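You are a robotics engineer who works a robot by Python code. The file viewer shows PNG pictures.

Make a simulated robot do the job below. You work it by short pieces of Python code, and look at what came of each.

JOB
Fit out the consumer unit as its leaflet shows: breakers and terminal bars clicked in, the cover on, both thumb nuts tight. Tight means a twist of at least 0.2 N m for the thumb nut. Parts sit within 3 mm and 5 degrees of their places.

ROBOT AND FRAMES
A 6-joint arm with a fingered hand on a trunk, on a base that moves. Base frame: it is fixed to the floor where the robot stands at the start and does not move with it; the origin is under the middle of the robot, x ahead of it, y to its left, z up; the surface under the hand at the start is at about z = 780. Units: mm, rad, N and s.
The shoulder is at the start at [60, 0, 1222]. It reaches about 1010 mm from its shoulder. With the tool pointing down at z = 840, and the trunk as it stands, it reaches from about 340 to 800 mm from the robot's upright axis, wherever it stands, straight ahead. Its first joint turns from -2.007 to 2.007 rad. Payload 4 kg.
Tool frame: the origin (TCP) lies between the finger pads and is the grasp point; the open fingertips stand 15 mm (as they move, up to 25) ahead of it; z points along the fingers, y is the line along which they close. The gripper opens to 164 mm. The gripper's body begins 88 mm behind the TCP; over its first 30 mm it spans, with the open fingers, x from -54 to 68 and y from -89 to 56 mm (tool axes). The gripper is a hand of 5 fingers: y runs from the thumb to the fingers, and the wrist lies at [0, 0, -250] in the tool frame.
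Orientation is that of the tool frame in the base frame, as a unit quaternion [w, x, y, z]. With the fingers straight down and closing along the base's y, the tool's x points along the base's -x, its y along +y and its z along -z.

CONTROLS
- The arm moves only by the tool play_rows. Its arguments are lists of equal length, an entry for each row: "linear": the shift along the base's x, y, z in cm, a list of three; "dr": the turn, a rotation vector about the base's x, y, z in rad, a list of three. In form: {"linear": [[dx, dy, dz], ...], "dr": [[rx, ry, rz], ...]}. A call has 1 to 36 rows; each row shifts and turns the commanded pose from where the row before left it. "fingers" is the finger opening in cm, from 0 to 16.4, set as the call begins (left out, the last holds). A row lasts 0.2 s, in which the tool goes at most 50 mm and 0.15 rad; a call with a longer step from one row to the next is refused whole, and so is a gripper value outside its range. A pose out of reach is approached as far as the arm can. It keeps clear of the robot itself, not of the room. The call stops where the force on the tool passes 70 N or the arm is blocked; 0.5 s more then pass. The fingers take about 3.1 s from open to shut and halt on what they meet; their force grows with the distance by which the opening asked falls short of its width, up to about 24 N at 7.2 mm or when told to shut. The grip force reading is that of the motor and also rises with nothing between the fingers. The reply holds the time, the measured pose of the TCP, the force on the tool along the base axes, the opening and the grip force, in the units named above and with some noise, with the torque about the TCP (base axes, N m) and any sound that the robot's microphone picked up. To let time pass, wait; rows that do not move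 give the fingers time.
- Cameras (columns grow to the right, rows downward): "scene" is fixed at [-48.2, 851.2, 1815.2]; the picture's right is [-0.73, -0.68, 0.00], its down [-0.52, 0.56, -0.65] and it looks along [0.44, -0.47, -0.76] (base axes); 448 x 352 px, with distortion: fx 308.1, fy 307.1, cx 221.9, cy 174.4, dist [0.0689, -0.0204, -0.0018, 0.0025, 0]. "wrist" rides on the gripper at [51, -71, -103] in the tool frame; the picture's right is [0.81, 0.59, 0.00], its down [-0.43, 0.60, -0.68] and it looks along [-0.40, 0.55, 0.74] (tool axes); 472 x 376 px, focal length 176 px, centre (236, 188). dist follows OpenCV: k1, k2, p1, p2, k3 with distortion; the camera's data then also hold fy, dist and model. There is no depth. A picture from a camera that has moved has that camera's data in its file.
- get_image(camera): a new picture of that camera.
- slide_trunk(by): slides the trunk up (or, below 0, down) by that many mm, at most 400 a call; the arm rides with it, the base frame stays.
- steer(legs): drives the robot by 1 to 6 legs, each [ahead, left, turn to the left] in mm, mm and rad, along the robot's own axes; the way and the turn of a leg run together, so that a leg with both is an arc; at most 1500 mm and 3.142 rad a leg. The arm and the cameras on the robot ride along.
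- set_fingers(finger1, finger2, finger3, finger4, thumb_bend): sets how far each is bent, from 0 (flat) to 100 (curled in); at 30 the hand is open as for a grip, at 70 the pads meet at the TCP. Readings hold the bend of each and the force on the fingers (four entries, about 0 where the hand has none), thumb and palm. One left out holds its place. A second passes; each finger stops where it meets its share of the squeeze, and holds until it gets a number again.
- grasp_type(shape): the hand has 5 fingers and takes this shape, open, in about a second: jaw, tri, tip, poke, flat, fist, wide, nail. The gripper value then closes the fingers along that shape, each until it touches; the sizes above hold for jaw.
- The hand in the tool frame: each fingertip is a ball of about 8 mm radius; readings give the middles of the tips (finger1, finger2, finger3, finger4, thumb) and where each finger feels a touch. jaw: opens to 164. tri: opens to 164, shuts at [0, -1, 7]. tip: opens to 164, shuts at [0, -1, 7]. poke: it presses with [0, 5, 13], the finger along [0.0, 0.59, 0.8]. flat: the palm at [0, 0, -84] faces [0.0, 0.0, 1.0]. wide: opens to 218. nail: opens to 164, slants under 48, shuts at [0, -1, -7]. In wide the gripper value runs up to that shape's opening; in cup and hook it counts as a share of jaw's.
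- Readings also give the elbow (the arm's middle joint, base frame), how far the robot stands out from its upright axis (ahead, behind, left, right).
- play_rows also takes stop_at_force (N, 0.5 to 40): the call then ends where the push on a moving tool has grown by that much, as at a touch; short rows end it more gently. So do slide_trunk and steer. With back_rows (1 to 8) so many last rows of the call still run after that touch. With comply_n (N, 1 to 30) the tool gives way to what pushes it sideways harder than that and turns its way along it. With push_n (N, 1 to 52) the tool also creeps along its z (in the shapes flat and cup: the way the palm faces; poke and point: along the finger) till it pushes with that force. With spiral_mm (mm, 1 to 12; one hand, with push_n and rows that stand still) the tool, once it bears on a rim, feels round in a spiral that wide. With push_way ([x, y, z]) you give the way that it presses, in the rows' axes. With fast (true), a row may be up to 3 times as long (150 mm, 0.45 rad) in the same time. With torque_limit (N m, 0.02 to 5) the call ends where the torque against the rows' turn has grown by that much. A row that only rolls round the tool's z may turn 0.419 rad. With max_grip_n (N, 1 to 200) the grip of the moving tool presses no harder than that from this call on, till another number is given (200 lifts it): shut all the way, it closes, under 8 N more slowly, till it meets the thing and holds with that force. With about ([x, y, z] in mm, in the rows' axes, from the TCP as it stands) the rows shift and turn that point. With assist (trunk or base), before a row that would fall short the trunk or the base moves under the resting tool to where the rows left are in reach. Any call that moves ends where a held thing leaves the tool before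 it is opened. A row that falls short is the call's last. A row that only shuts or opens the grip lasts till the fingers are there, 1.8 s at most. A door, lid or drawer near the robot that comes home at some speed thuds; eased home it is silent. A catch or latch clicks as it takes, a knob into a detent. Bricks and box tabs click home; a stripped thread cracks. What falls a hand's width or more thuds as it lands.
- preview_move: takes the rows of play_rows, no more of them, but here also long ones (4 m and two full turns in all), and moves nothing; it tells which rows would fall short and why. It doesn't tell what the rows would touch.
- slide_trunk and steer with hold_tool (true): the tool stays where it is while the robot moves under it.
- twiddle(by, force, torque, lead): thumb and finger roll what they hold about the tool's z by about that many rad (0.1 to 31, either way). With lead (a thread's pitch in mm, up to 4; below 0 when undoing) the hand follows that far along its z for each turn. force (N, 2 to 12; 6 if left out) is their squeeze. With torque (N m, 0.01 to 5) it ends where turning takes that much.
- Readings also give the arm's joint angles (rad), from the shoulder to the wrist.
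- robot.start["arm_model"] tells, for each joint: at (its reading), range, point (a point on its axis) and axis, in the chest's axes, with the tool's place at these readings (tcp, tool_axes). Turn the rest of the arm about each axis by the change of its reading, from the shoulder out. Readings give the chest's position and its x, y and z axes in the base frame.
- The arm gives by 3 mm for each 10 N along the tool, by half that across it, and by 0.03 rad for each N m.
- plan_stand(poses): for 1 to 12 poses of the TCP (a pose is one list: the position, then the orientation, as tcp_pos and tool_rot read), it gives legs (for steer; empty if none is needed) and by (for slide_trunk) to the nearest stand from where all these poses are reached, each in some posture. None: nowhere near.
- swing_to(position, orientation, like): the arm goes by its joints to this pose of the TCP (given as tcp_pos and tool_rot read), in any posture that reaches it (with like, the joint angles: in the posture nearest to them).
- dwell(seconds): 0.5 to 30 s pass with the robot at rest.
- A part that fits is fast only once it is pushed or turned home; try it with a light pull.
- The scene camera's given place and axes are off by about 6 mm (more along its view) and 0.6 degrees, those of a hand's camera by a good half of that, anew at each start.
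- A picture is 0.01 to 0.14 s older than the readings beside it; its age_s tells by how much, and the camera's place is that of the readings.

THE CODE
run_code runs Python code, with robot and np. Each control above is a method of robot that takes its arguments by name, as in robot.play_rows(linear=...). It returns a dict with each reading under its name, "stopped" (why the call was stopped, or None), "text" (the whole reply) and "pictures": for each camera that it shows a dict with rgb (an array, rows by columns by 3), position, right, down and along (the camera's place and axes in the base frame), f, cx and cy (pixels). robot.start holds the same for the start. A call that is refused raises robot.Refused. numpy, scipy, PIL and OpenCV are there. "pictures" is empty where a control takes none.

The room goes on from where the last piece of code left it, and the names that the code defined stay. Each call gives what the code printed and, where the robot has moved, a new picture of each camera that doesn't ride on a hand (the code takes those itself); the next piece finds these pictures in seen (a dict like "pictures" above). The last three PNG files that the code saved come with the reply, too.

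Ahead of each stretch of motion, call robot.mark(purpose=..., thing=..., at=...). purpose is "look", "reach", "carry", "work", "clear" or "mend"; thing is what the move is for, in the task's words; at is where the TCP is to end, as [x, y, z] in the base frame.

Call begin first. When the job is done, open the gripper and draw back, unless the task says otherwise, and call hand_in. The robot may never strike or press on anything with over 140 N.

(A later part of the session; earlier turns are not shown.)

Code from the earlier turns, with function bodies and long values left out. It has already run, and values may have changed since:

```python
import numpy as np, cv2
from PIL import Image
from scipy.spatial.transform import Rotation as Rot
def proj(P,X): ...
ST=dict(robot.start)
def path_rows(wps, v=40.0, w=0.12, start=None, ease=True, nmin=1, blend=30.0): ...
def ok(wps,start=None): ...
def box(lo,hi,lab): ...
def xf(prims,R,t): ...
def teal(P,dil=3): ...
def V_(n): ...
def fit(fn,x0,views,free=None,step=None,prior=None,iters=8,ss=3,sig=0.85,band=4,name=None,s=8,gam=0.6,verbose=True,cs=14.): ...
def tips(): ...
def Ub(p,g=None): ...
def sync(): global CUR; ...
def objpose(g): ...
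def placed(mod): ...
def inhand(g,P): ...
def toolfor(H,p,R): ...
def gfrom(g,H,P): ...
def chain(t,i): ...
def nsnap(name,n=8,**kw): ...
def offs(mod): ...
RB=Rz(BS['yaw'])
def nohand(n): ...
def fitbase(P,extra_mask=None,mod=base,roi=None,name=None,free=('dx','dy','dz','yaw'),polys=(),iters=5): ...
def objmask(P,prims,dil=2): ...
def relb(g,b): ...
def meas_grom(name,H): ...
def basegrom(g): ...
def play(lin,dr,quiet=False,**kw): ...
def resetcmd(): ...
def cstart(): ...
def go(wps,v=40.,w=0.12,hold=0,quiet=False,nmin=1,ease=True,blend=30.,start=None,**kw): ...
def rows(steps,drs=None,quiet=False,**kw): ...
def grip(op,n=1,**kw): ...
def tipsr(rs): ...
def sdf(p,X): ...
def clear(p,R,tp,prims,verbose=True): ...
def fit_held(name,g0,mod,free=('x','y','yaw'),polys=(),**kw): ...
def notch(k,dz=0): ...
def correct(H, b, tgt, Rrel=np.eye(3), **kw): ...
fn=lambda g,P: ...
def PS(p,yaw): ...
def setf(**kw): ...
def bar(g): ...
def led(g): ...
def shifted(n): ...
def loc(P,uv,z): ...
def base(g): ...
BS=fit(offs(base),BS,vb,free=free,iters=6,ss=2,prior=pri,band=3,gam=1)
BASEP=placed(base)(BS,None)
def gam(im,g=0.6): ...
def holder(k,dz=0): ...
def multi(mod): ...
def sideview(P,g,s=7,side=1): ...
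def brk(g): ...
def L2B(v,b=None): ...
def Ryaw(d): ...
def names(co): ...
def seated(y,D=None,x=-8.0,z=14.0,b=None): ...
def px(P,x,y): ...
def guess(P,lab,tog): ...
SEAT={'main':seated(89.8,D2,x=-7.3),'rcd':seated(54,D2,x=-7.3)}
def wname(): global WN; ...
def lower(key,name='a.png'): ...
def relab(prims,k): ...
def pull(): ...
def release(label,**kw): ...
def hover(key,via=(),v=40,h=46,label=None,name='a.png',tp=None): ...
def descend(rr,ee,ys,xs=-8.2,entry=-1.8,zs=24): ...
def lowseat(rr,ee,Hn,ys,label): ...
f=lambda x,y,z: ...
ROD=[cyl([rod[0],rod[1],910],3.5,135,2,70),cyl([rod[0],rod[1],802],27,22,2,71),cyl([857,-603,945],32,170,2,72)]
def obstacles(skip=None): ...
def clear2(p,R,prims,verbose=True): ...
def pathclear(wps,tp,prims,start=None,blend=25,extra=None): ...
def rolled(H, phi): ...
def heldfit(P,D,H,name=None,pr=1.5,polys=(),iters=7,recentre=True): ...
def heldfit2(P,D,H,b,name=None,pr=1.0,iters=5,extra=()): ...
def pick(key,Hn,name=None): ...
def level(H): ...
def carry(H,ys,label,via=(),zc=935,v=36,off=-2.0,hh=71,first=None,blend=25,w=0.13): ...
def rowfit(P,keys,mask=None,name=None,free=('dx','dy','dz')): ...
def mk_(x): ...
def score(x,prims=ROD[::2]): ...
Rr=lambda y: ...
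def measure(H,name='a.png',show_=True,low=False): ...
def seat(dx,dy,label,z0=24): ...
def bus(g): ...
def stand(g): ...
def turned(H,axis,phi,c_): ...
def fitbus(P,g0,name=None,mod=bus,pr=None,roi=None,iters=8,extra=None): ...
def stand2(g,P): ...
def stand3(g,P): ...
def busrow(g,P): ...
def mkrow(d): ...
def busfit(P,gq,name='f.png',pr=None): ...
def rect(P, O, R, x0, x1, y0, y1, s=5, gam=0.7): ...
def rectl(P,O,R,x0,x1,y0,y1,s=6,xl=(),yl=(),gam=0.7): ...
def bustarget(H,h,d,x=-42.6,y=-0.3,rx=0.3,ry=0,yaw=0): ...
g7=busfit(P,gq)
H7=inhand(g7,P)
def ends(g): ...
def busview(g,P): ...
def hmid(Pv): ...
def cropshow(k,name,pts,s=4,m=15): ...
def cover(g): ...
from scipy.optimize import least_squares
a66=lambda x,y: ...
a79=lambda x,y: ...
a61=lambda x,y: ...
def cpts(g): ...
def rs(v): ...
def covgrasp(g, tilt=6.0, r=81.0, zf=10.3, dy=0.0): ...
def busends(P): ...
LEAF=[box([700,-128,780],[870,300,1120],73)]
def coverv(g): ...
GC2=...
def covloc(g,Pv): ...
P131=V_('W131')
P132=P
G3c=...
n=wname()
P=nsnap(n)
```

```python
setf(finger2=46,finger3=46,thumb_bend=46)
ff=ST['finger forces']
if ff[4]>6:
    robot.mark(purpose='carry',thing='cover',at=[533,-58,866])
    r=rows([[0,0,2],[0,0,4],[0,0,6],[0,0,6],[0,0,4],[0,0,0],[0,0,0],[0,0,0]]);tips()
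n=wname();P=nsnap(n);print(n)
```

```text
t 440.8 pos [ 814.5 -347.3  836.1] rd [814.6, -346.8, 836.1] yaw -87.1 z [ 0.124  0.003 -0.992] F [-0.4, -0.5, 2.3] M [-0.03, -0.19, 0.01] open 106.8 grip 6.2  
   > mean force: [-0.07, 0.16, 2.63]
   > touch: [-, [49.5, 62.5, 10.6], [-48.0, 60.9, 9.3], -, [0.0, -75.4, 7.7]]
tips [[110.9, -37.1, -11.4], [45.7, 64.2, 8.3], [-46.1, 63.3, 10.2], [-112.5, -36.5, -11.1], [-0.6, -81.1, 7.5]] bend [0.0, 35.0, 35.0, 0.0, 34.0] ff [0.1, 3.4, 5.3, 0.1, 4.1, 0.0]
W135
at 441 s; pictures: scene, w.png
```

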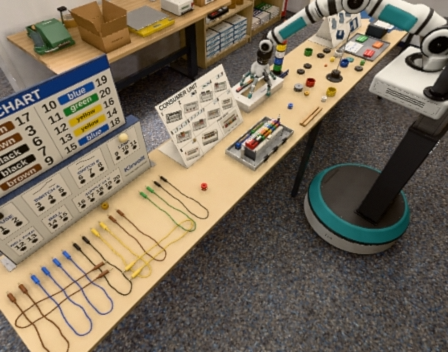

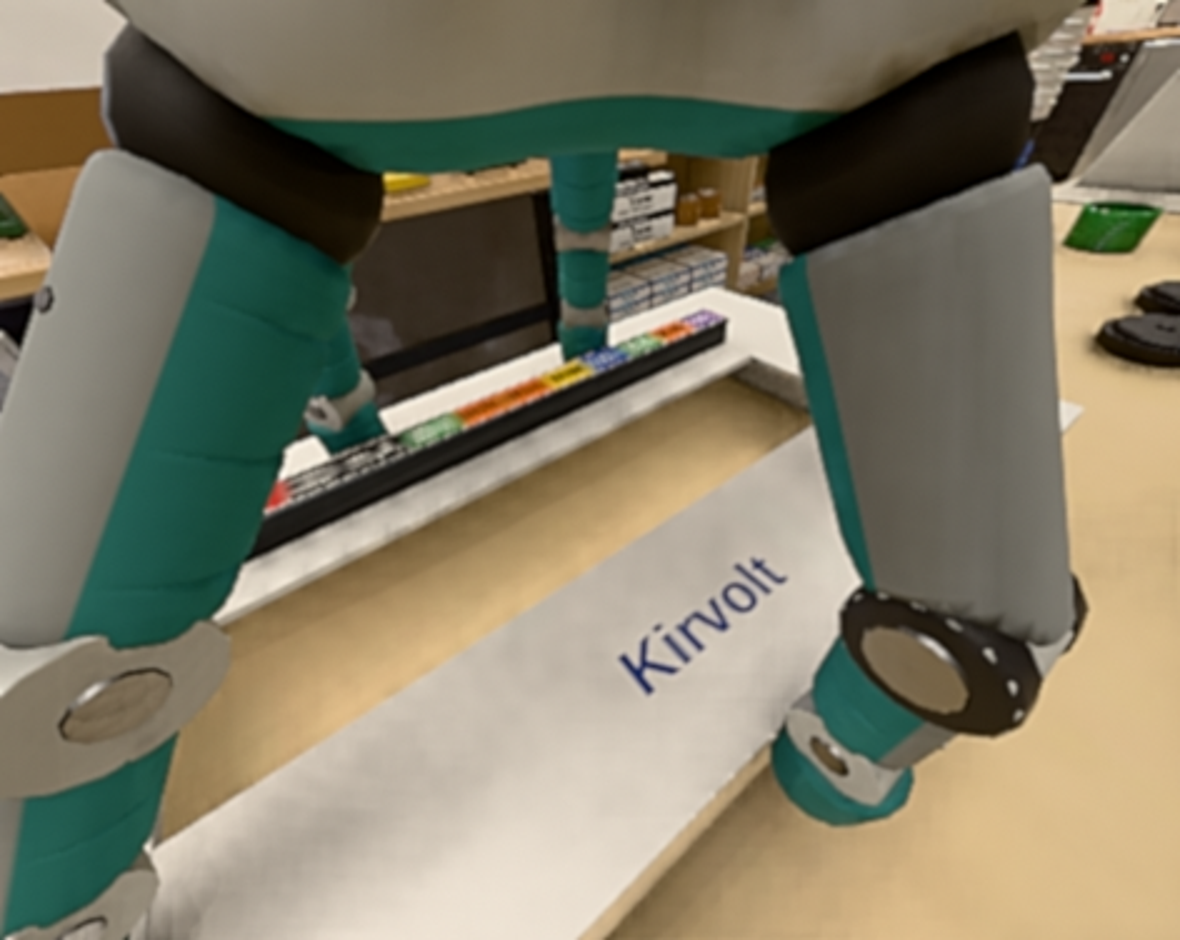

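```python
setf(finger2=62,finger3=62,thumb_bend=62)
r=rows([[0,0,0]]*4);tips()
n=wname();P=nsnap(n);print(n);covloc(GC2,P)
```

```text
t 441.7 pos [ 814.6 -347.3  836.3] rd [814.7, -346.8, 836.3] yaw -87.2 z [ 0.123  0.004 -0.992] F [1.0, -0.3, 1.5] M [-0.04, -0.18, 0.01] open 106.8 grip 8.4  
   > mean force: [0.73, 0.14, 2.79]
   > touch: [-, [49.4, 61.2, 9.8], [-48.5, 60.2, 9.0], -, [0.1, -75.1, 7.7]]
tips [[110.9, -37.1, -11.4], [45.7, 64.2, 8.3], [-45.3, 63.6, 9.2], [-112.5, -36.5, -11.1], [-0.1, -80.1, 7.8]] bend [0.0, 35.0, 36.0, 0.0, 34.0] ff [0.1, 5.2, 5.6, 0.0, 6.5, 0.1]
t 442.6 pos [ 814.6 -347.3  836.3] rd [814.7, -346.8, 836.3] yaw -87.1 z [ 0.123  0.004 -0.992] F [0.3, 0.3, 2.6] M [0.02, -0.16, 0.0] open 106.8 grip 8.7  
   > mean force: [0.83, -0.01, 2.28]
   > touch: [-, [49.2, 61.0, 10.5], [-48.0, 58.8, 8.3], -, [-1.1, -74.6, 8.2]]
tips [[110.9, -37.1, -11.4], [45.7, 64.2, 8.3], [-45.3, 63.6, 9.2], [-112.5, -36.5, -11.1], [-0.1, -80.1, 7.8]] bend [0.0, 35.0, 36.0, 0.0, 34.0] ff [0.0, 5.2, 5.6, 0.1, 6.4, 0.0]
W136
1 [52.9 45.6 55.5] [50.  49.1 52.9]
2 [ 52.4 -45.4  54.7] [ 47.6 -48.1  55. ]
4 [-90.4  -0.2  38.3] [-84.8  -1.2  38.6]
at 443 s; pictures: scene, w.png
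```

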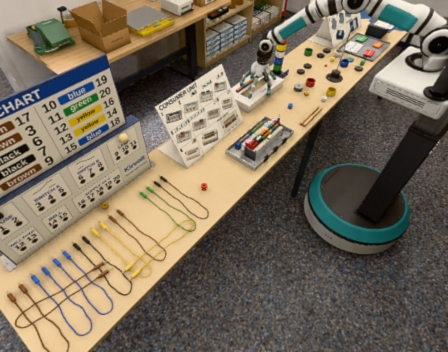

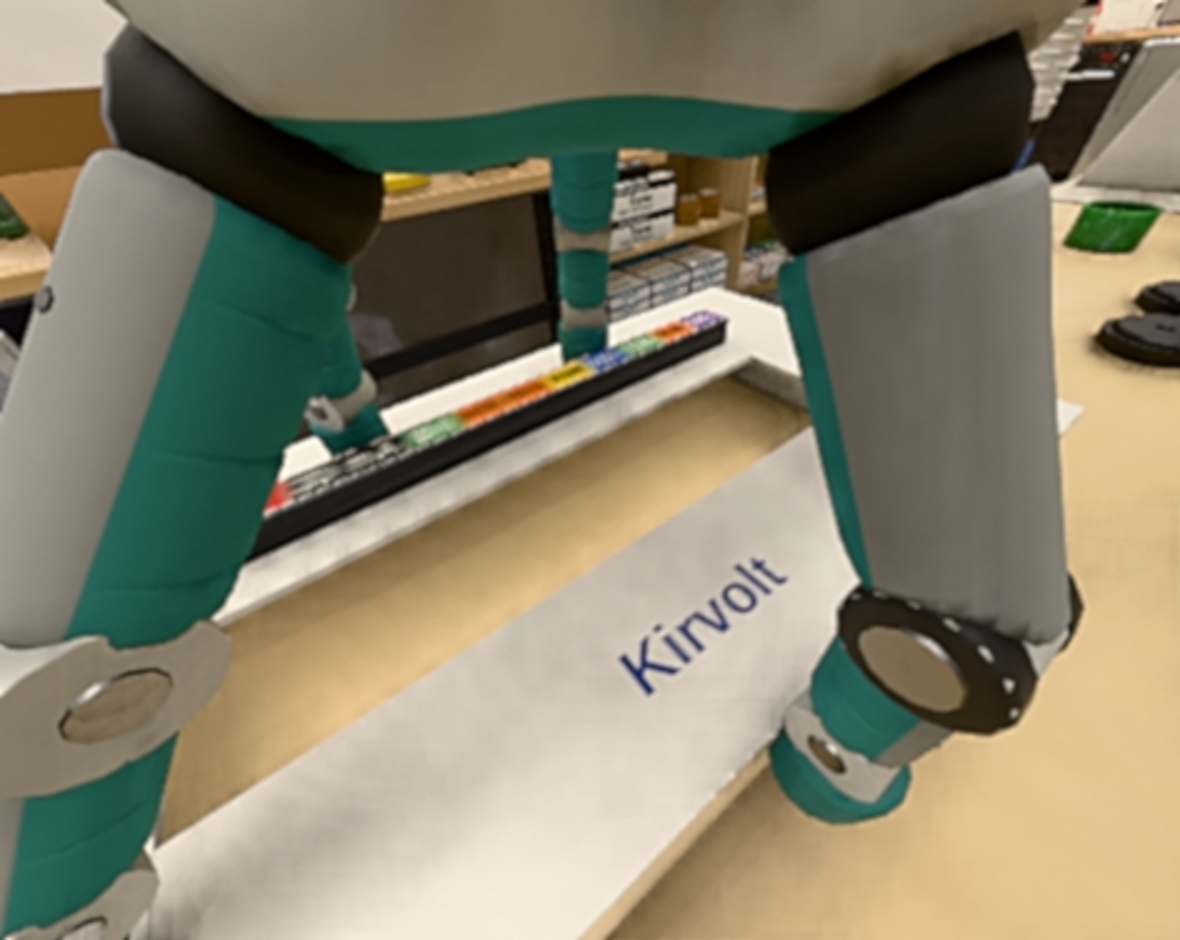

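```python
robot.mark(purpose='carry',thing='cover',at=[533,-58,866])
r=rows([[0,0,2],[0,0,4],[0,0,6],[0,0,6],[0,0,4],[0,0,0],[0,0,0],[0,0,0]]);tips()
n=wname();P=nsnap(n);print(n)
P136=V_('W136');GC3=dict(G3c,H=47.8)
Hc0=inhand(GC3,P136)
def covfit(P,g,name='f.png',extra=None,pr=None):
    f=placed(coverv) if extra is None else extra
    return fit(f,g,[(P,None)],free=['x','y','z','yaw','rx','ry'],prior=pr or {},step={'yaw':0.15,'rx':0.15,'ry':0.2},iters=7,ss=2,name=name,gam=1)
ga=covfit(P136,GC3,None);Hc0=inhand(ga,P136)
gb=covfit(P,gfrom(GC3,Hc0,P));Hc1=inhand(gb,P)
print(Hc0[0].round(2),Hc1[0].round(2),Rot.from_matrix(Hc0[1].T@Hc1[1]).as_euler('xyz',degrees=True).round(2))
```

```text
t 444.3 pos [ 814.5 -348.2  858. ] rd [814.2, -348.1, 858.8] yaw -87.1 z [ 0.115  0.002 -0.993] F [-0.7, -0.4, -2.6] M [0.0, 0.1, -0.03] open 107.1 grip 7.9  
   > mean force: [-0.32, -0.19, -3.1]
   > touch: [-, [44.6, 58.2, 5.8], [-45.8, 58.1, 5.8], -, [-0.2, -74.2, 7.0]]
tips [[110.9, -37.1, -11.4], [44.2, 63.4, 9.2], [-45.3, 63.1, 9.0], [-112.5, -36.5, -11.1], [0.2, -81.1, 7.8]] bend [0.0, 36.0, 36.0, 0.0, 34.0] ff [0.0, 4.0, 4.6, 0.0, 7.7, 0.0]
W137
x=827.29(0.02) y=-346.56(0.07) z=779.66(0.02) yaw=2.61(0.02) rx=-0.13(0.02) ry=-0.54(0.02) rms 7.8
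x=825.93(0.03) y=-347.78(0.08) z=800.80(0.03) yaw=2.65(0.02) rx=-0.24(0.02) ry=0.11(0.02) rms 7.6
[ 0.25  5.61 57.79] [2.000e-02 4.760e+00 5.818e+01] [-0.04  0.16  0.03]
at 444 s; pictures: scene, w.png, f.png
```

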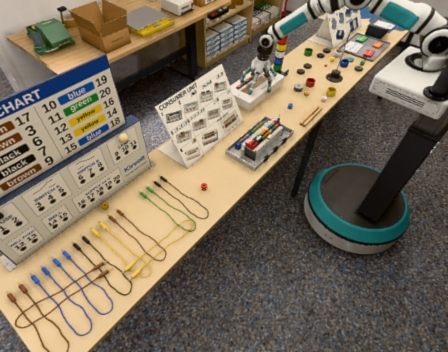

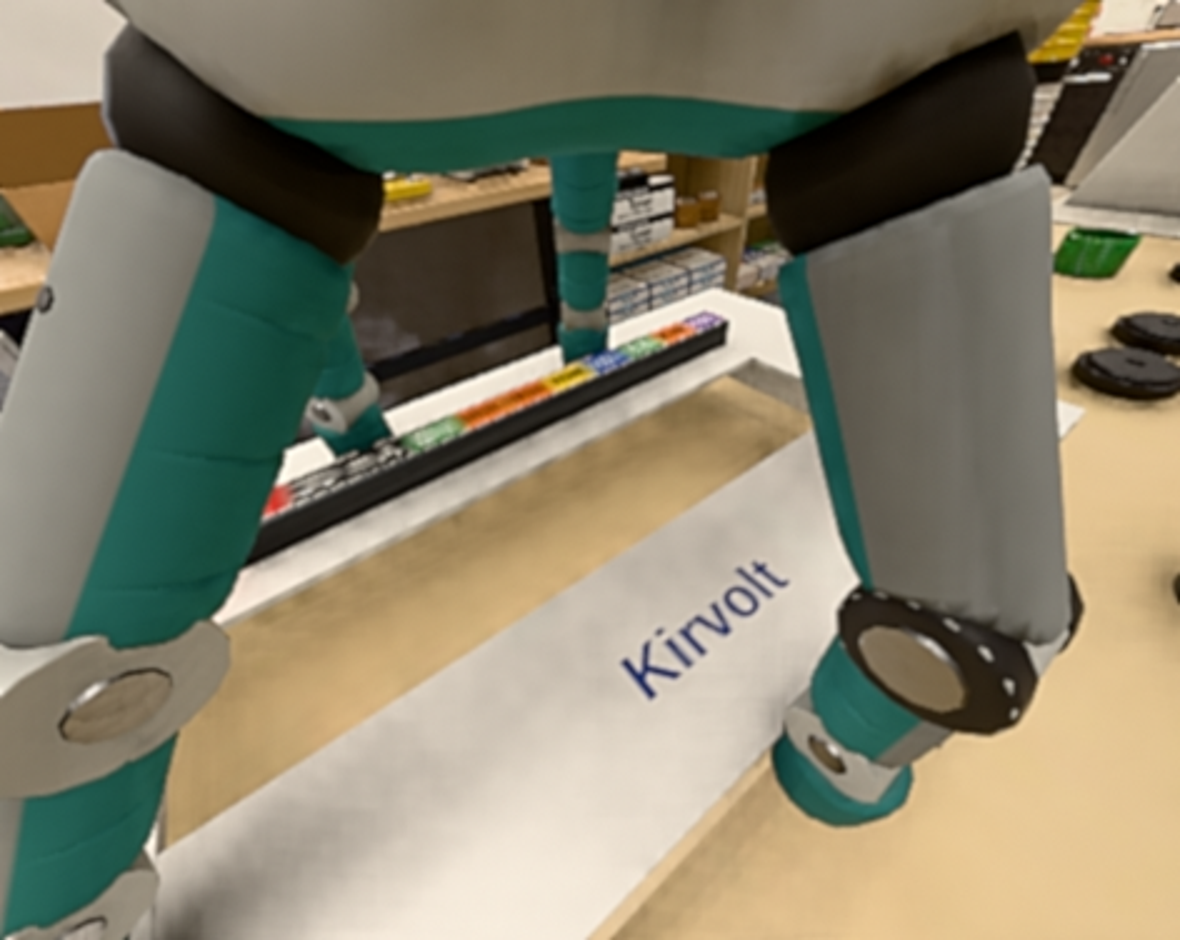

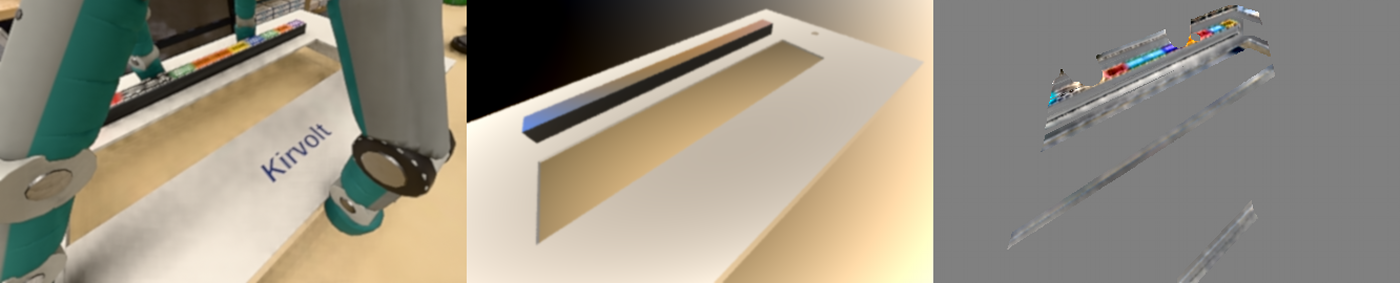

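```python
print({k:round(float(v),1) for k,v in BS.items()})
def covtarget(H,z,d=np.zeros(3),x=0,y=0,rx=0,ry=0,yaw=0):
    return toolfor(H,Ub(np.array([x,y,z])+d),RB@Rot.from_euler('xyz',[rx,ry,yaw],degrees=True).as_matrix())
pa,Ra=covtarget(Hc1,112);pb,Rb=covtarget(Hc1,56)
pc,Rc_=sync()
wps=[(np.array([800,-348,pa[2]-8]),Rc_),(np.array([585,-335,pa[2]+4]),Ra),(pa+[0,0,2],Ra),(pb,Rb)]
print(pa,pb,ok(wps))
lin,dr=path_rows(wps,v=6,w=0.05,start=(pc,Rc_),blend=30);p,R=pc,Rc_
S_=np.array([[x,y,z] for x in np.linspace(-85,85,18) for y in (-160,160) for z in (0,24,48)]+[[x,y,z] for y in np.linspace(-160,160,65) for x in (-85,85) for z in (0,24,48)])
ob=list(BASEP)+ROD+LEAF+sum([placed(brk)(SEAT[k],None) for k in SEAT],[]);out=[]
for l,d_ in zip(lin,dr):
    p=p+np.array(l)*10;R=Rot.from_rotvec(d_).as_matrix()@R;X=(S_@Hc1[1].T+Hc1[0])@R.T+p
    D=np.array([sdf(q,X).min() for q in ob]);out.append((round(float(D.min()),1),ob[D.argmin()]['lab'],p.round().tolist()))
print(out[::8]);print(min(out))
```

```text
{'x': 544.9, 'y': -57.5, 'z': 780.2, 'yaw': 3.5, 'D': 169.5, 'W': 318.8, 't': 3.4, 'H': 27.4, 'zf': 2.6, 'zn': 1.0, 'ny': -0.0, 'np': 75.4, 'nw': 27.7, 'rx_': -8.6, 'ry_': 0.4, 'pd': 59.9, 'py': 107.5, 'pt': 5.8, 'ph': 53.7, 'sx': 0.1, 'sy': 139.9, 'sh': 74.9, 'sr': 8.5, 'sh2': 90.8, 'sr2': 3.5, 'hx': 59.8, 'hy': 58.0, 'hd': 19.7, 'hl': 98.3, 'hw': 2.4, 'hf': 9.4, 'hh': 15.1, 'rw': 34.4, 'rh': 16.3, 'dxW0': 0.3, 'dyW0': 0.2, 'dzW0': -1.0, 'dxW4': -0.1, 'dyW4': 0.6, 'dzW4': -0.5, 'dxW5': 0.1, 'dyW5': 0.1, 'dzW5': -0.2, 'dxW6': -0.3, 'dyW6': 0.7, 'dzW6': 0.8, 'dxW7': -0.4, 'dyW7': -0.2, 'dzW7': 0.9, 'dxW10': 0.4, 'dyW10': -1.3, 'dzW10': -0.1, 'qx': 61.6, 'qy': 134.4, 'mp': 18.1, 'dxW31': 1.2, 'dyW31': -0.5, 'dzW31': -0.2, 'dxW26': 1.3, 'dyW26': -0.7, 'dzW26': 0.0, 'dxW17': 1.6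, 'dyW17': -1.4, 'dzW17': -0.8, 'px': -19.6, 'grom': 1.0}
[533.37597682 -58.29964101 949.44675657] [533.37597682 -58.29964101 893.44675657] True
[(57.3, 73, [814.0, -348.0, 860.0]), (56.9, 73, [806.0, -348.0, 905.0]), (55.0, 73, [786.0, -347.0, 939.0]), (51.7, 73, [741.0, -344.0, 945.0]), (48.5, 73, [694.0, -342.0, 947.0]), (22.9, 14, [646.0, -339.0, 950.0]), (30.1, 14, [600.0, -334.0, 953.0]), (28.8, 3, [579.0, -301.0, 953.0]), (28.6, 3, [570.0, -254.0, 953.0]), (28.1, 3, [561.0, -207.0, 953.0]), (27.8, 3, [552.0, -160.0, 952.0]), (27.5, 3, [544.0, -113.0, 952.0]), (21.0, 13, [535.0, -69.0, 948.0]), (11.8, 11, [533.0, -58.0, 912.0])]
(11.8, 11, [533.0, -58.0, 893.0])
at 444 s; pictures: scene
```

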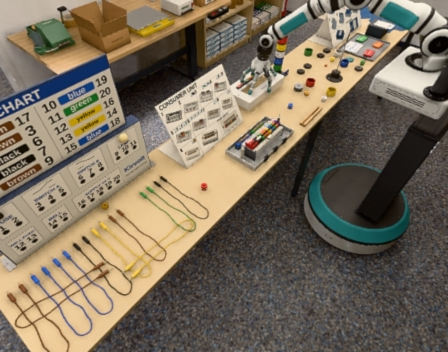

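```python
r=go(wps,v=26,w=0.05,hold=2);tips()
n=wname();P=nsnap(n);print(n)
```

```text
t 450.2 pos [532.5 -58.8 893.4] rd [532.3, -58.2, 893.1] yaw -86.7 z [ 0.11   0.01  -0.994] F [0.4, 0.5, -3.6] M [0.02, 0.05, 0.01] open 107.1 grip 8.2  
   > mean force: [0.26, -0.06, -3.37]
   > touch: [-, [44.8, 57.3, 5.9], [-44.5, 57.0, 5.7], -, [0.2, -75.7, 6.2]]
tips [[110.9, -37.1, -11.4], [43.9, 62.5, 8.8], [-45.1, 61.9, 8.8], [-112.5, -36.5, -11.1], [0.2, -81.1, 7.8]] bend [0.0, 36.0, 36.0, 0.0, 34.0] ff [0.0, 3.8, 4.2, 0.0, 7.8, 0.1]
W138
at 450 s; pictures: scene, w.png
```

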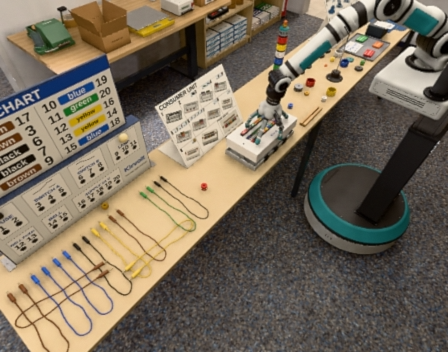

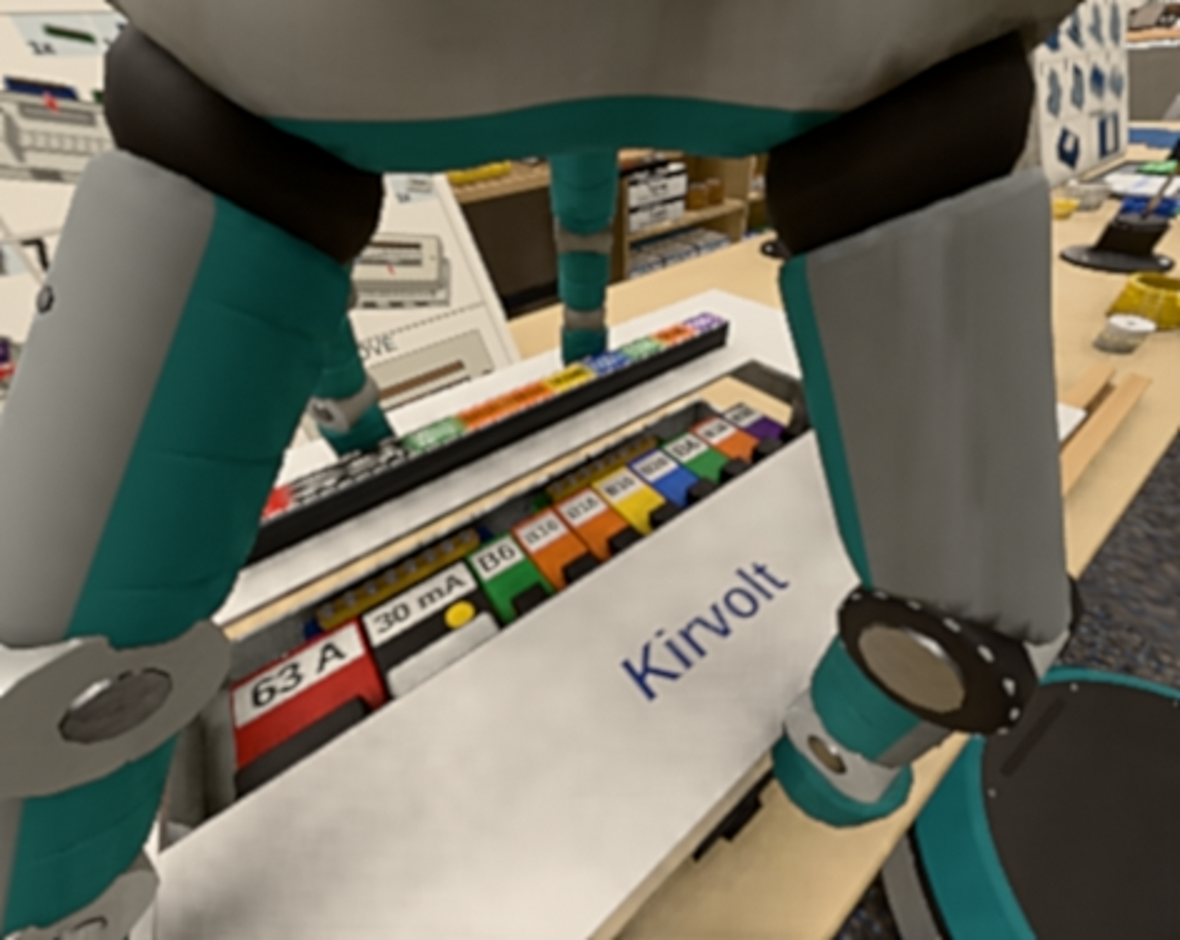

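```python
BND=np.array([108,72,36,18,0,-18,-36,-54,-72,-90,-108])/108
def coverl(g):
    Hh=g['H']+g['bh'];x0,x1=g['bx']-g['bw']/2,g['bx']+g['bw']/2
    return coverv(g)+[box([x0+0.01,BND[i+1]*g['bl']/2,Hh],[x1-0.01,BND[i]*g['bl']/2,Hh+0.03],10+i) for i in range(10)]
# refine the shape with the two views taken before the grasp
GC4=fit(placed(coverl),dict(GC3),[(P131,None),(P132,None)],free=['x','y','yaw','z','wx','ww','wl','bx','bw','bl','hy','bh','rx','ry','W'],prior={'rx':0.2,'ry':0.2},step={'yaw':0.15,'rx':0.15,'ry':0.2},iters=5,ss=2,gam=1)
P137=V_('W137')
gb=covfit(P137,gfrom(GC4,Hc1,P137),None,placed(coverl));Hc1=inhand(gb,P137)
gq=gfrom(GC4,Hc1,P);relb(gq,BS)
def winmask(P,g,er=3):
    p_,R_=objpose(g);wx0,wx1,wl=g['wx']-g['ww']/2,g['wx']+g['ww']/2,g['wl']/2
    q=proj(P,np.array([p_+R_@[x,y,g['H']] for x,y in((wx0,-wl),(wx1,-wl),(wx1,wl),(wx0,wl))]))
    mk=np.zeros((376,472),np.uint8);cv2.fillConvexPoly(mk,np.round(q).astype(np.int32),1);return cv2.erode(mk,np.ones((2*er+1,)*2,np.uint8))>0
def rowfit2(P,mask,name=None,pr=None):
    N=[]
    for j,k in enumerate(SEAT): N+=relab(placed(brk)(SEAT[k],P),6*j)
    O=Ub([0,0,80]);N=xf(N,np.eye(3),-O)
    f=lambda g,P: xf(N,RB@Rot.from_euler('xz',[g['rx'],g['yaw']],degrees=True).as_matrix()@RB.T,O+RB@np.array([g['dx'],g['dy'],g['dz']]))
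    Q=dict(P);Q['hand']=P['hand']|mask
    return fit(f,dict(dx=0,dy=0,dz=0,yaw=0,rx=0),[(Q,None)],free=['dx','dy','dz','yaw','rx'],prior=pr or {'dz':0.5,'rx':0.1},step={'yaw':0.15,'rx':0.15},iters=7,name=name,ss=2,gam=1)
rf=rowfit2(P,~winmask(P,gq),'z.png')
Q=dict(P);Q['hand']=P['hand']|winmask(P,gq,2)
gc=covfit(Q,gq,'f.png',placed(coverl));relb(gc,BS);Hc2=inhand(gc,P)
print(Hc1[0].round(2),Hc2[0].round(2),Rot.from_matrix(Hc1[1].T@Hc2[1]).as_euler('xyz',degrees=True).round(2))
```

```text
x=827.45(0.02) y=-346.95(0.03) yaw=2.67(0.01) z=780.40(0.02) wx=-8.59(0.03) ww=46.89(0.04) wl=215.93(0.07) bx=37.71(0.03) bw=14.72(0.03) bl=218.00(0.09) hy=142.86(0.05) bh=12.26(0.03) rx=-0.26(0.01) ry=-0.35(0.02) W=171.65(0.04) rms 7.6
x=826.05(0.03) y=-348.55(0.07) z=800.74(0.03) yaw=2.80(0.02) rx=-0.13(0.02) ry=0.15(0.02) rms 7.3
in base frame [-1.13 -1.18 55.87] rx ry yaw [ 0.26  0.39 -0.24]
dx=-1.38(0.03) dy=-0.52(0.02) dz=0.91(0.03) yaw=-0.19(0.02) rx=0.13(0.03) rms 7.8
x=543.58(0.02) y=-59.44(0.05) z=835.71(0.02) yaw=3.28(0.02) rx=0.38(0.02) ry=0.88(0.02) rms 7.7
in base frame [-1.4  -1.87 55.49] rx ry yaw [ 0.38  0.88 -0.2 ]
[-0.76  4.83 58.25] [-1.45  4.53 58.59] [0.11 0.49 0.04]
at 450 s; pictures: z.png, f.png
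```

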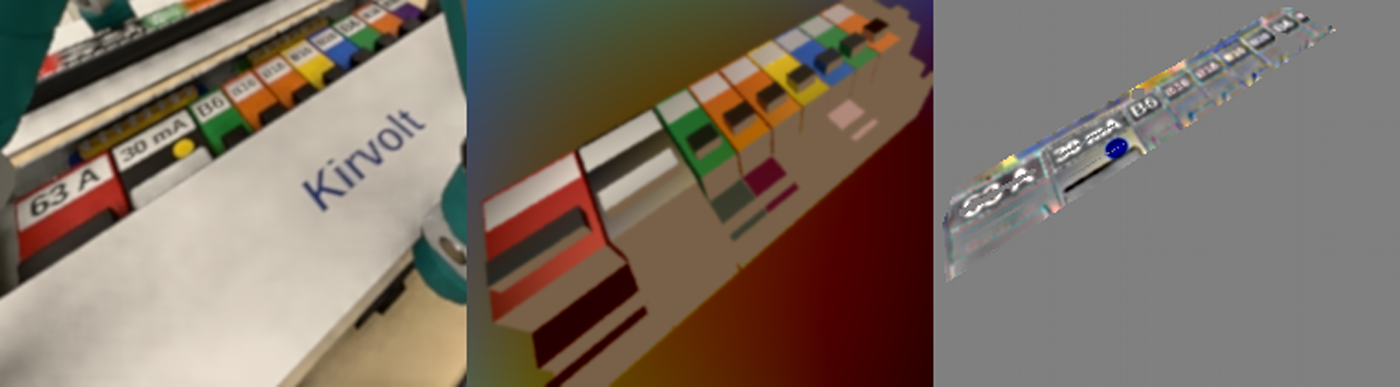

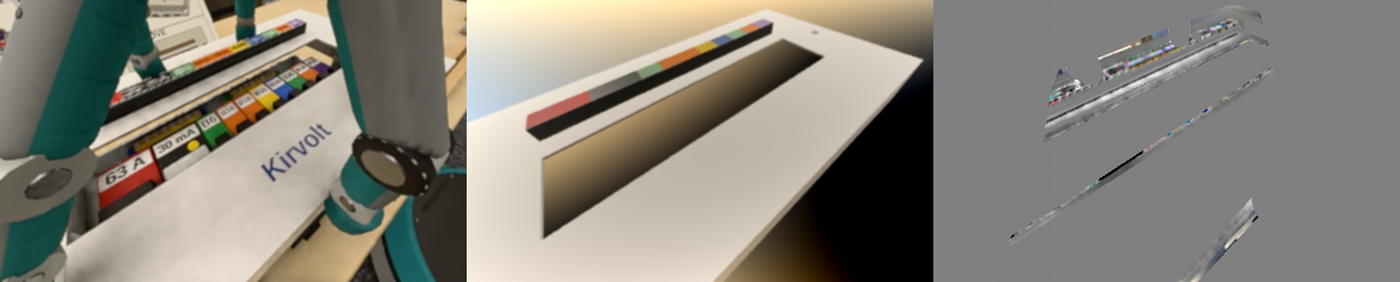

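```python
def covviews(P,g,rf,name='z.png'):
    p_,R_=objpose(g);s=5.2
    wx0,wx1,wl=g['wx']-g['ww']/2,g['wx']+g['ww']/2,g['wl']/2
    O=Ub(np.array([rf['dx'],rf['dy'],80+rf['dz']]));Rr=RB@Rot.from_euler('xz',[rf['rx'],rf['yaw']],degrees=True).as_matrix()
    A=[rectl(P,p_+R_@[0,0,g['H']+g['bh']],R_,25,52,-130,130,s=s,xl=(g['bx']-g['bw']/2,g['bx']+g['bw']/2),yl=BND*g['bl']/2,gam=1),
       rectl(P,p_+R_@[0,0,g['H']],R_,-95,35,-130,130,s=s,xl=(wx0,wx1,-g['W']/2,g['bx']-g['bw']/2),yl=(-wl,wl),gam=1.2),
       rectl(P,O,Rr,-15,22,-130,130,s=s,xl=(14.8,),yl=BND*108,gam=0.9)]
    Image.fromarray(np.vstack(A)).save(name)
covviews(P,gc,rf)
p_,R_=objpose(GC4);g=GC4;s=5.2;wx0,wx1,wl=g['wx']-g['ww']/2,g['wx']+g['ww']/2,g['wl']/2
Image.fromarray(np.vstack([rectl(P131,p_+R_@[0,0,g['H']+g['bh']],R_,25,52,-150,150,s=4.6,xl=(g['bx']-g['bw']/2,g['bx']+g['bw']/2),yl=BND*g['bl']/2,gam=1),
 rectl(P131,p_+R_@[0,0,g['H']],R_,-95,35,-150,150,s=4.6,xl=(wx0,wx1,-g['W']/2,g['bx']-g['bw']/2,0),yl=(-wl,wl,-g['hy'],g['hy']),gam=1.2)])).save('z2.png')
```

```text
at 450 s; pictures: z.png, z2.png
```

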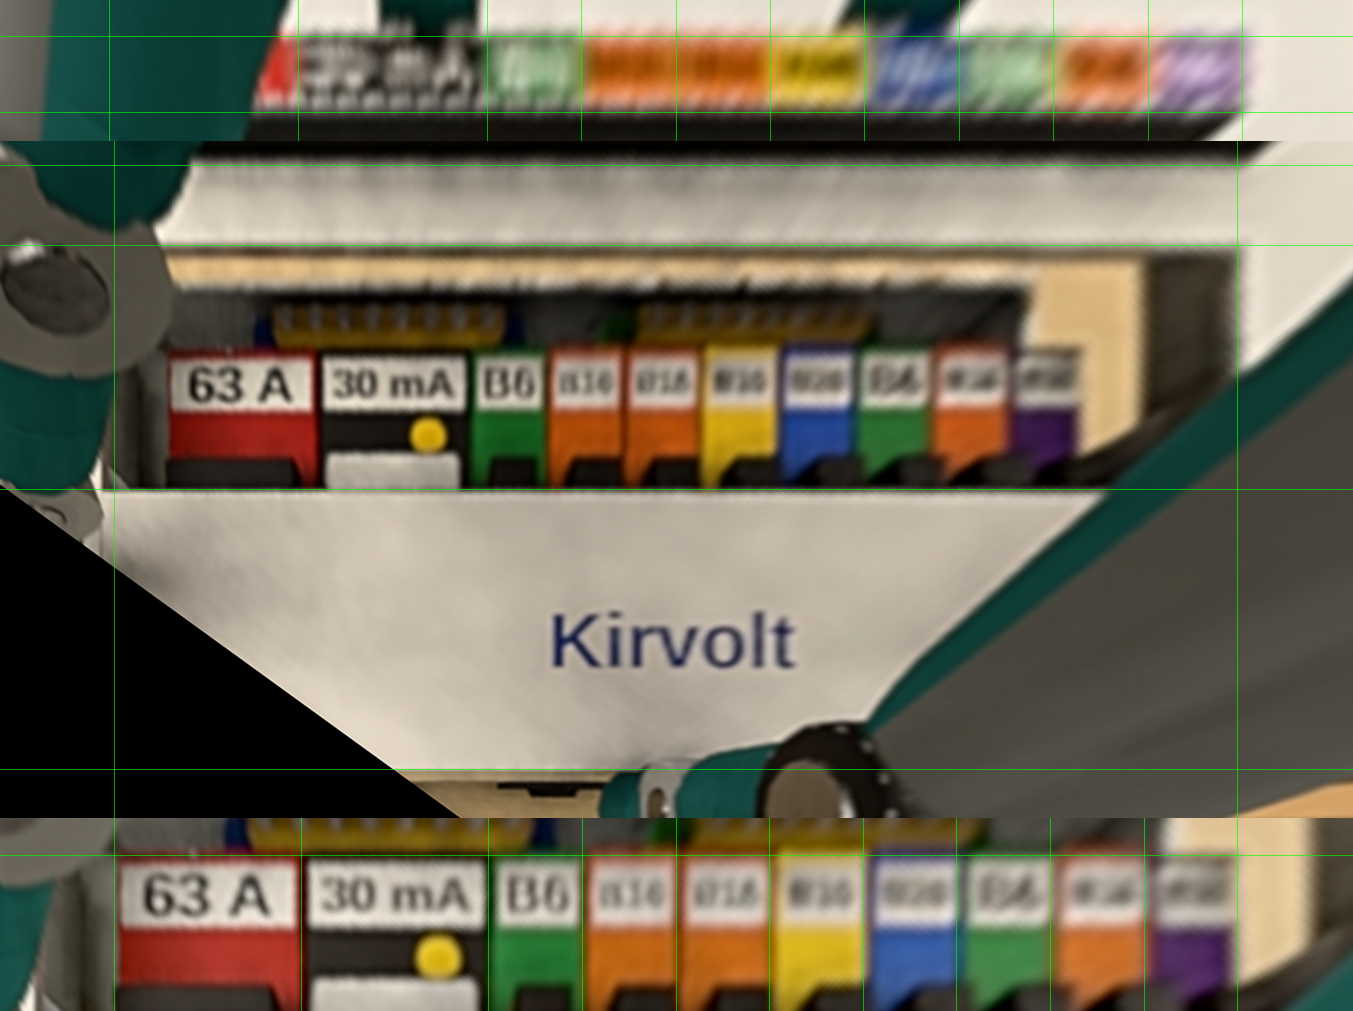

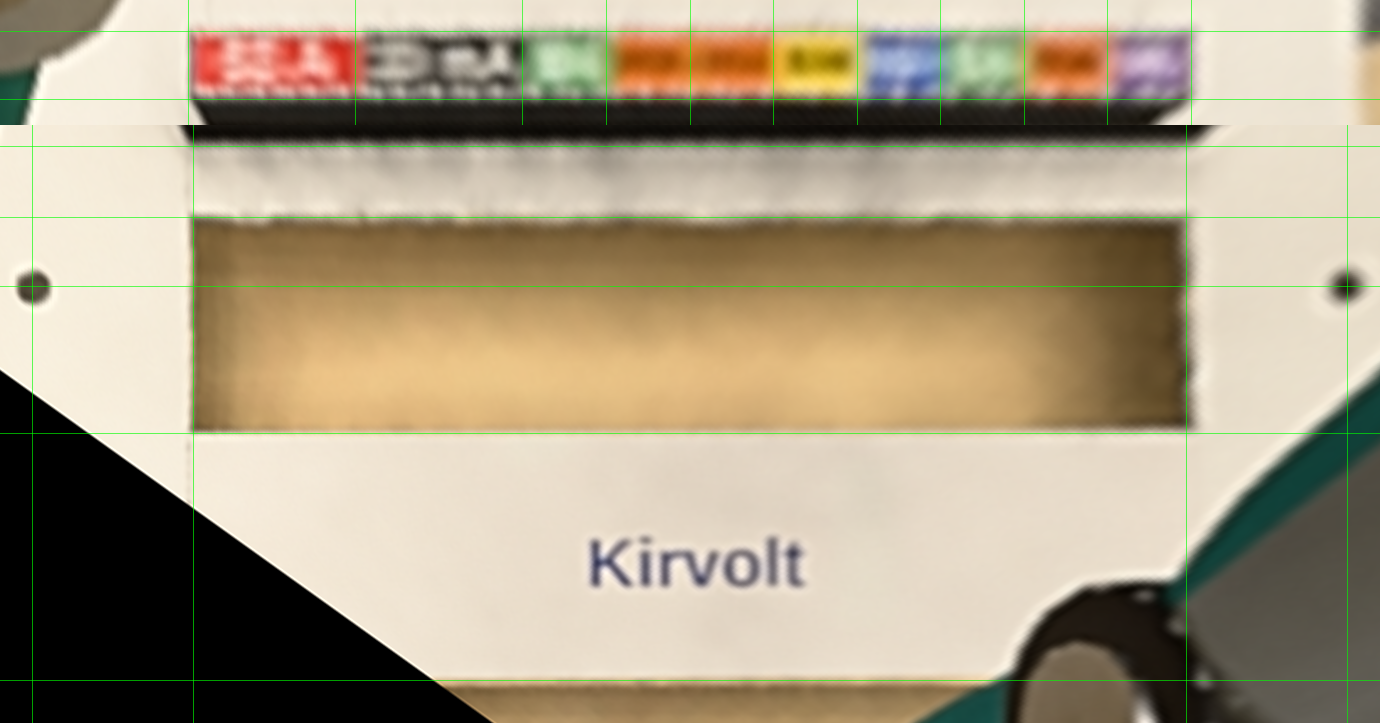

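```python
from scipy.ndimage import map_coordinates,gaussian_filter
def patch(x0,x1,y0,y1,z,st=0.7):
    X,Y=np.meshgrid(np.arange(x0,x1,st),np.arange(y0,y1,st),indexing='ij');return np.stack([X,Y,np.full_like(X,z)],-1)
def samp(Pv,pose,G,sg):
    q=proj(Pv,G.reshape(-1,3)@pose[1].T+pose[0]);im=Pv['rgb'].astype(float)
    I=np.stack([map_coordinates(im[...,c],[q[:,1],q[:,0]],order=1,mode='nearest') for c in range(3)],-1).reshape(*G.shape[:2],3)
    return gaussian_filter(I,(sg,sg,0))
def vis(Pv,pose,G):
    q=np.round(proj(Pv,G.reshape(-1,3)@pose[1].T+pose[0])).astype(int);inb=(q[:,0]>2)&(q[:,0]<469)&(q[:,1]>2)&(q[:,1]<373)
    hm=cv2.dilate((Pv['hand']|teal(Pv,1)).astype(np.uint8),np.ones((3,3),np.uint8))>0
    return (inb&~hm[np.clip(q[:,1],0,375),np.clip(q[:,0],0,471)]).reshape(G.shape[:2])
g=GC4;Ht=g['H'];Hr=Ht+g['bh']
PATS=[patch(-70,-48,-30,28,Ht),patch(33,42.5,-112,78,Hr),patch(22,33,-100,70,Ht)]
def align(Pr,gr,Pv,g0,pats=PATS,free=('x','y','z','yaw','rx','ry'),sd=dict(x=3,y=3,z=1,yaw=1,rx=0.5,ry=0.5)):
    pr=objpose(gr);Ms=[vis(Pr,pr,G)&vis(Pv,objpose(g0),G) for G in pats];Rf=[samp(Pr,pr,G,1.5) for G in pats]
    def rs(v):
        gg=dict(g0,**{k:g0[k]+x for k,x in zip(free,v)});out=[]
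        for G,M_,A in zip(pats,Ms,Rf):
            B=samp(Pv,objpose(gg),G,1.5)[M_];A_=A[M_];xy=G[M_][:,:2];xy=(xy-xy.mean(0))/xy.std(0)
            for c in range(3):
                D=np.c_[A_[:,c],A_[:,c]*xy[:,1],np.ones(len(A_)),xy,xy[:,1]**2];out.append((D@np.linalg.lstsq(D,B[:,c],rcond=None)[0]-B[:,c])/40)
        return np.concatenate(out+[np.array([x/sd[k] for k,x in zip(free,v)])])
    so=least_squares(rs,np.zeros(len(free)),diff_step=None,x_scale=1,jac=lambda v:np.array([(rs(v+0.05*e)-rs(v-0.05*e))/0.1 for e in np.eye(len(free))]).T)
    gg=dict(g0,**{k:g0[k]+x for k,x in zip(free,so.x)});print('align',dict(zip(free,so.x.round(2))),'rms',(40*so.fun.std()).round(1));return gg
g132=align(P131,GC4,P132,GC4)
g138a=align(P132,GC4,P,gc);g138b=align(P131,GC4,P,gc)
def holes(g,rf):
    p_,R_=objpose(g);O=np.array([rf['dx'],rf['dy'],rf['dz']]);Rr=Rot.from_euler('xz',[rf['rx'],rf['yaw']],degrees=True).as_matrix()
    print('holes rel. row frame',[ (Rr.T@(RB.T@(p_+R_@[0,s_*141.3,g['H']]-Ub([0,0,0]))-O)).round(2).tolist() for s_ in (1,-1)],'rx,ry',relb(g,BS)[1][:2].round(2))
for g_ in (gc,g138a,g138b): holes(g_,rf)
```

```text
align {'x': np.float64(-0.98), 'y': np.float64(0.13), 'z': np.float64(0.42), 'yaw': np.float64(-0.09), 'rx': np.float64(0.04), 'ry': np.float64(0.06)} rms 5.8
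align {'x': np.float64(0.09), 'y': np.float64(1.43), 'z': np.float64(0.36), 'yaw': np.float64(-0.32), 'rx': np.float64(-0.26), 'ry': np.float64(-0.34)} rms 5.2
align {'x': np.float64(-0.62), 'y': np.float64(1.5), 'z': np.float64(0.64), 'yaw': np.float64(-0.34), 'rx': np.float64(-0.2), 'ry': np.float64(-0.47)} rms 5.8
in base frame [-1.4  -1.87 55.49] rx ry yaw [ 0.38  0.88 -0.2 ]
holes rel. row frame [[0.74, 139.86, 103.0], [0.68, -142.74, 101.76]] rx,ry [0.38 0.88]
in base frame [-1.23 -0.45 55.86] rx ry yaw [ 0.12  0.54 -0.52]
holes rel. row frame [[1.4, 141.49, 102.73], [-0.21, -141.1, 102.76]] rx,ry [0.12 0.54]
in base frame [-1.93 -0.34 56.13] rx ry yaw [ 0.17  0.41 -0.54]
holes rel. row frame [[0.64, 141.56, 103.14], [-1.07, -141.03, 102.9]] rx,ry [0.17 0.41]
at 450 s; pictures: none, as the robot has not moved
```

```python
A=[]
for k in ('W130','W120'):
    Pv=V_(k);rfv=rowfit2(Pv,objmask(Pv,placed(bus)(gfrom(g7,H7,Pv) if k!='W130' else seated(-0.5,g7,x=-42.6,z=56.6),Pv),2))
    O=Ub(np.array([rfv['dx'],rfv['dy'],rfv['dz']]));Rr=RB@Rot.from_euler('xz',[rfv['rx'],rfv['yaw']],degrees=True).as_matrix()
    A.append(np.hstack([rectl(Pv,O+Rr@[0,0,zz],Rr,-35,22,ya,yb,s=8,xl=xl,yl=(-141,),gam=1.1) for zz,ya,yb,xl in((80,-115,-60,(-29.2,14.8)),(90.8,-160,-100,(0,)),(74.9,-175,-115,(0,)))]))
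Image.fromarray(np.vstack(A)).save('z.png')
```

```text
dx=-0.51(0.01) dy=-0.20(0.01) dz=1.43(0.03) yaw=0.01(0.01) rx=-0.02(0.02) rms 8.0
dx=-0.53(0.01) dy=-0.31(0.01) dz=0.86(0.02) yaw=0.01(0.01) rx=-0.12(0.01) rms 8.0
at 450 s; pictures: z.png
```

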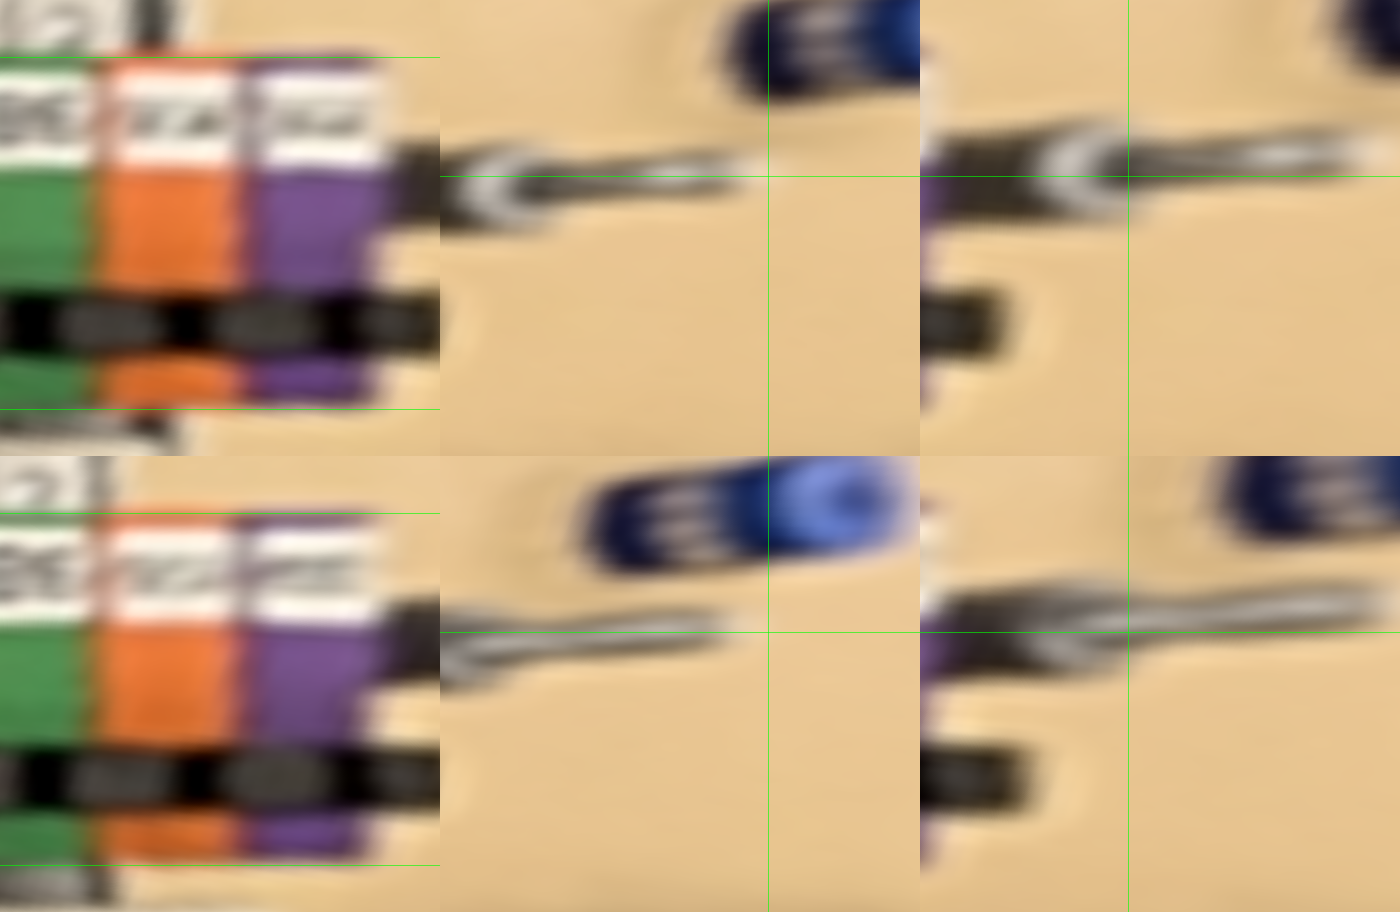

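```python
gm={k:(g138a[k]+g138b[k])/2 for k in g138a};gm['yaw']+=0.05
Hc3=inhand(gm,P)
def covtop(H,g,rf,ztop,x=0.9,y=-0.3,rx=0,ry=0):
    O=Ub(np.array([rf['dx'],rf['dy'],rf['dz']]));Rr=RB@Rot.from_euler('xz',[rf['rx'],rf['yaw']],degrees=True).as_matrix()
    Rw=Rr@Rot.from_euler('xy',[rx,ry],degrees=True).as_matrix()
    return toolfor(H,O+Rr@[x,y,ztop]-Rw@[0,0,g['H']],Rw)
pt,Rt=covtop(Hc3,gm,rf,94.0)
print(pt-P['pt'],np.degrees(Rot.from_matrix(Rt@P['Rt'].T).as_rotvec()))
r=go([(pt,Rt)],v=3,w=0.01,hold=2,start=(P['pt'],P['Rt']));tips()
n=wname();P=nsnap(n);print(n)
gq=gfrom(gm,Hc3,P);rf=rowfit2(P,~winmask(P,gq))
ga_=align(P132,GC4,P,gq);gb_=align(P131,GC4,P,gq)
for g_ in (gq,ga_,gb_): holes(g_,rf)
```

```text
[ 0.66511746 -0.52447487 -8.9772257 ] [ 0.00472383 -0.47275723  0.28576631]
t 451.9 pos [534.1 -59.1 884.8] rd [534.0, -59.3, 885.1] yaw -86.1 z [ 0.12   0.009 -0.993] F [-0.2, 0.1, -2.7] M [-0.03, 0.07, -0.02] open 107.1 grip 7.9  
   > mean force: [-0.1, -0.04, -3.12]
   > touch: [-, [44.5, 56.6, 6.7], [-44.9, 57.6, 5.6], -, [-0.3, -74.2, 7.4]]
tips [[110.9, -37.1, -11.4], [43.9, 62.5, 8.8], [-45.1, 61.9, 8.8], [-112.5, -36.5, -11.1], [0.2, -81.1, 7.8]] bend [0.0, 36.0, 36.0, 0.0, 34.0] ff [0.1, 3.8, 4.1, 0.0, 7.7, 0.1]
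W139
dx=-1.10(0.03) dy=-1.02(0.02) dz=1.12(0.03) yaw=-0.26(0.02) rx=-0.12(0.03) rms 7.8
align {'x': np.float64(0.3), 'y': np.float64(-0.02), 'z': np.float64(-0.1), 'yaw': np.float64(-0.05), 'rx': np.float64(-0.03), 'ry': np.float64(0.08)} rms 5.2
align {'x': np.float64(-0.37), 'y': np.float64(0.05), 'z': np.float64(0.15), 'yaw': np.float64(-0.06), 'rx': np.float64(0.02), 'ry': np.float64(-0.07)} rms 5.6
in base frame [ 0.55 -0.82 47.5 ] rx ry yaw [-0.02 -0.11  0.11]
holes rel. row frame [[0.64, 141.32, 94.42], [2.47, -141.28, 93.93]] rx,ry [-0.02 -0.11]
in base frame [ 0.85 -0.86 47.4 ] rx ry yaw [-0.06 -0.03  0.06]
holes rel. row frame [[1.12, 141.31, 94.23], [2.72, -141.28, 93.91]] rx,ry [-0.06 -0.03]
in base frame [ 0.18 -0.75 47.64] rx ry yaw [-0.   -0.18  0.05]
holes rel. row frame [[0.34, 141.37, 94.62], [1.9, -141.22, 94.02]] rx,ry [-0.   -0.18]
at 452 s; pictures: scene, w.png
```

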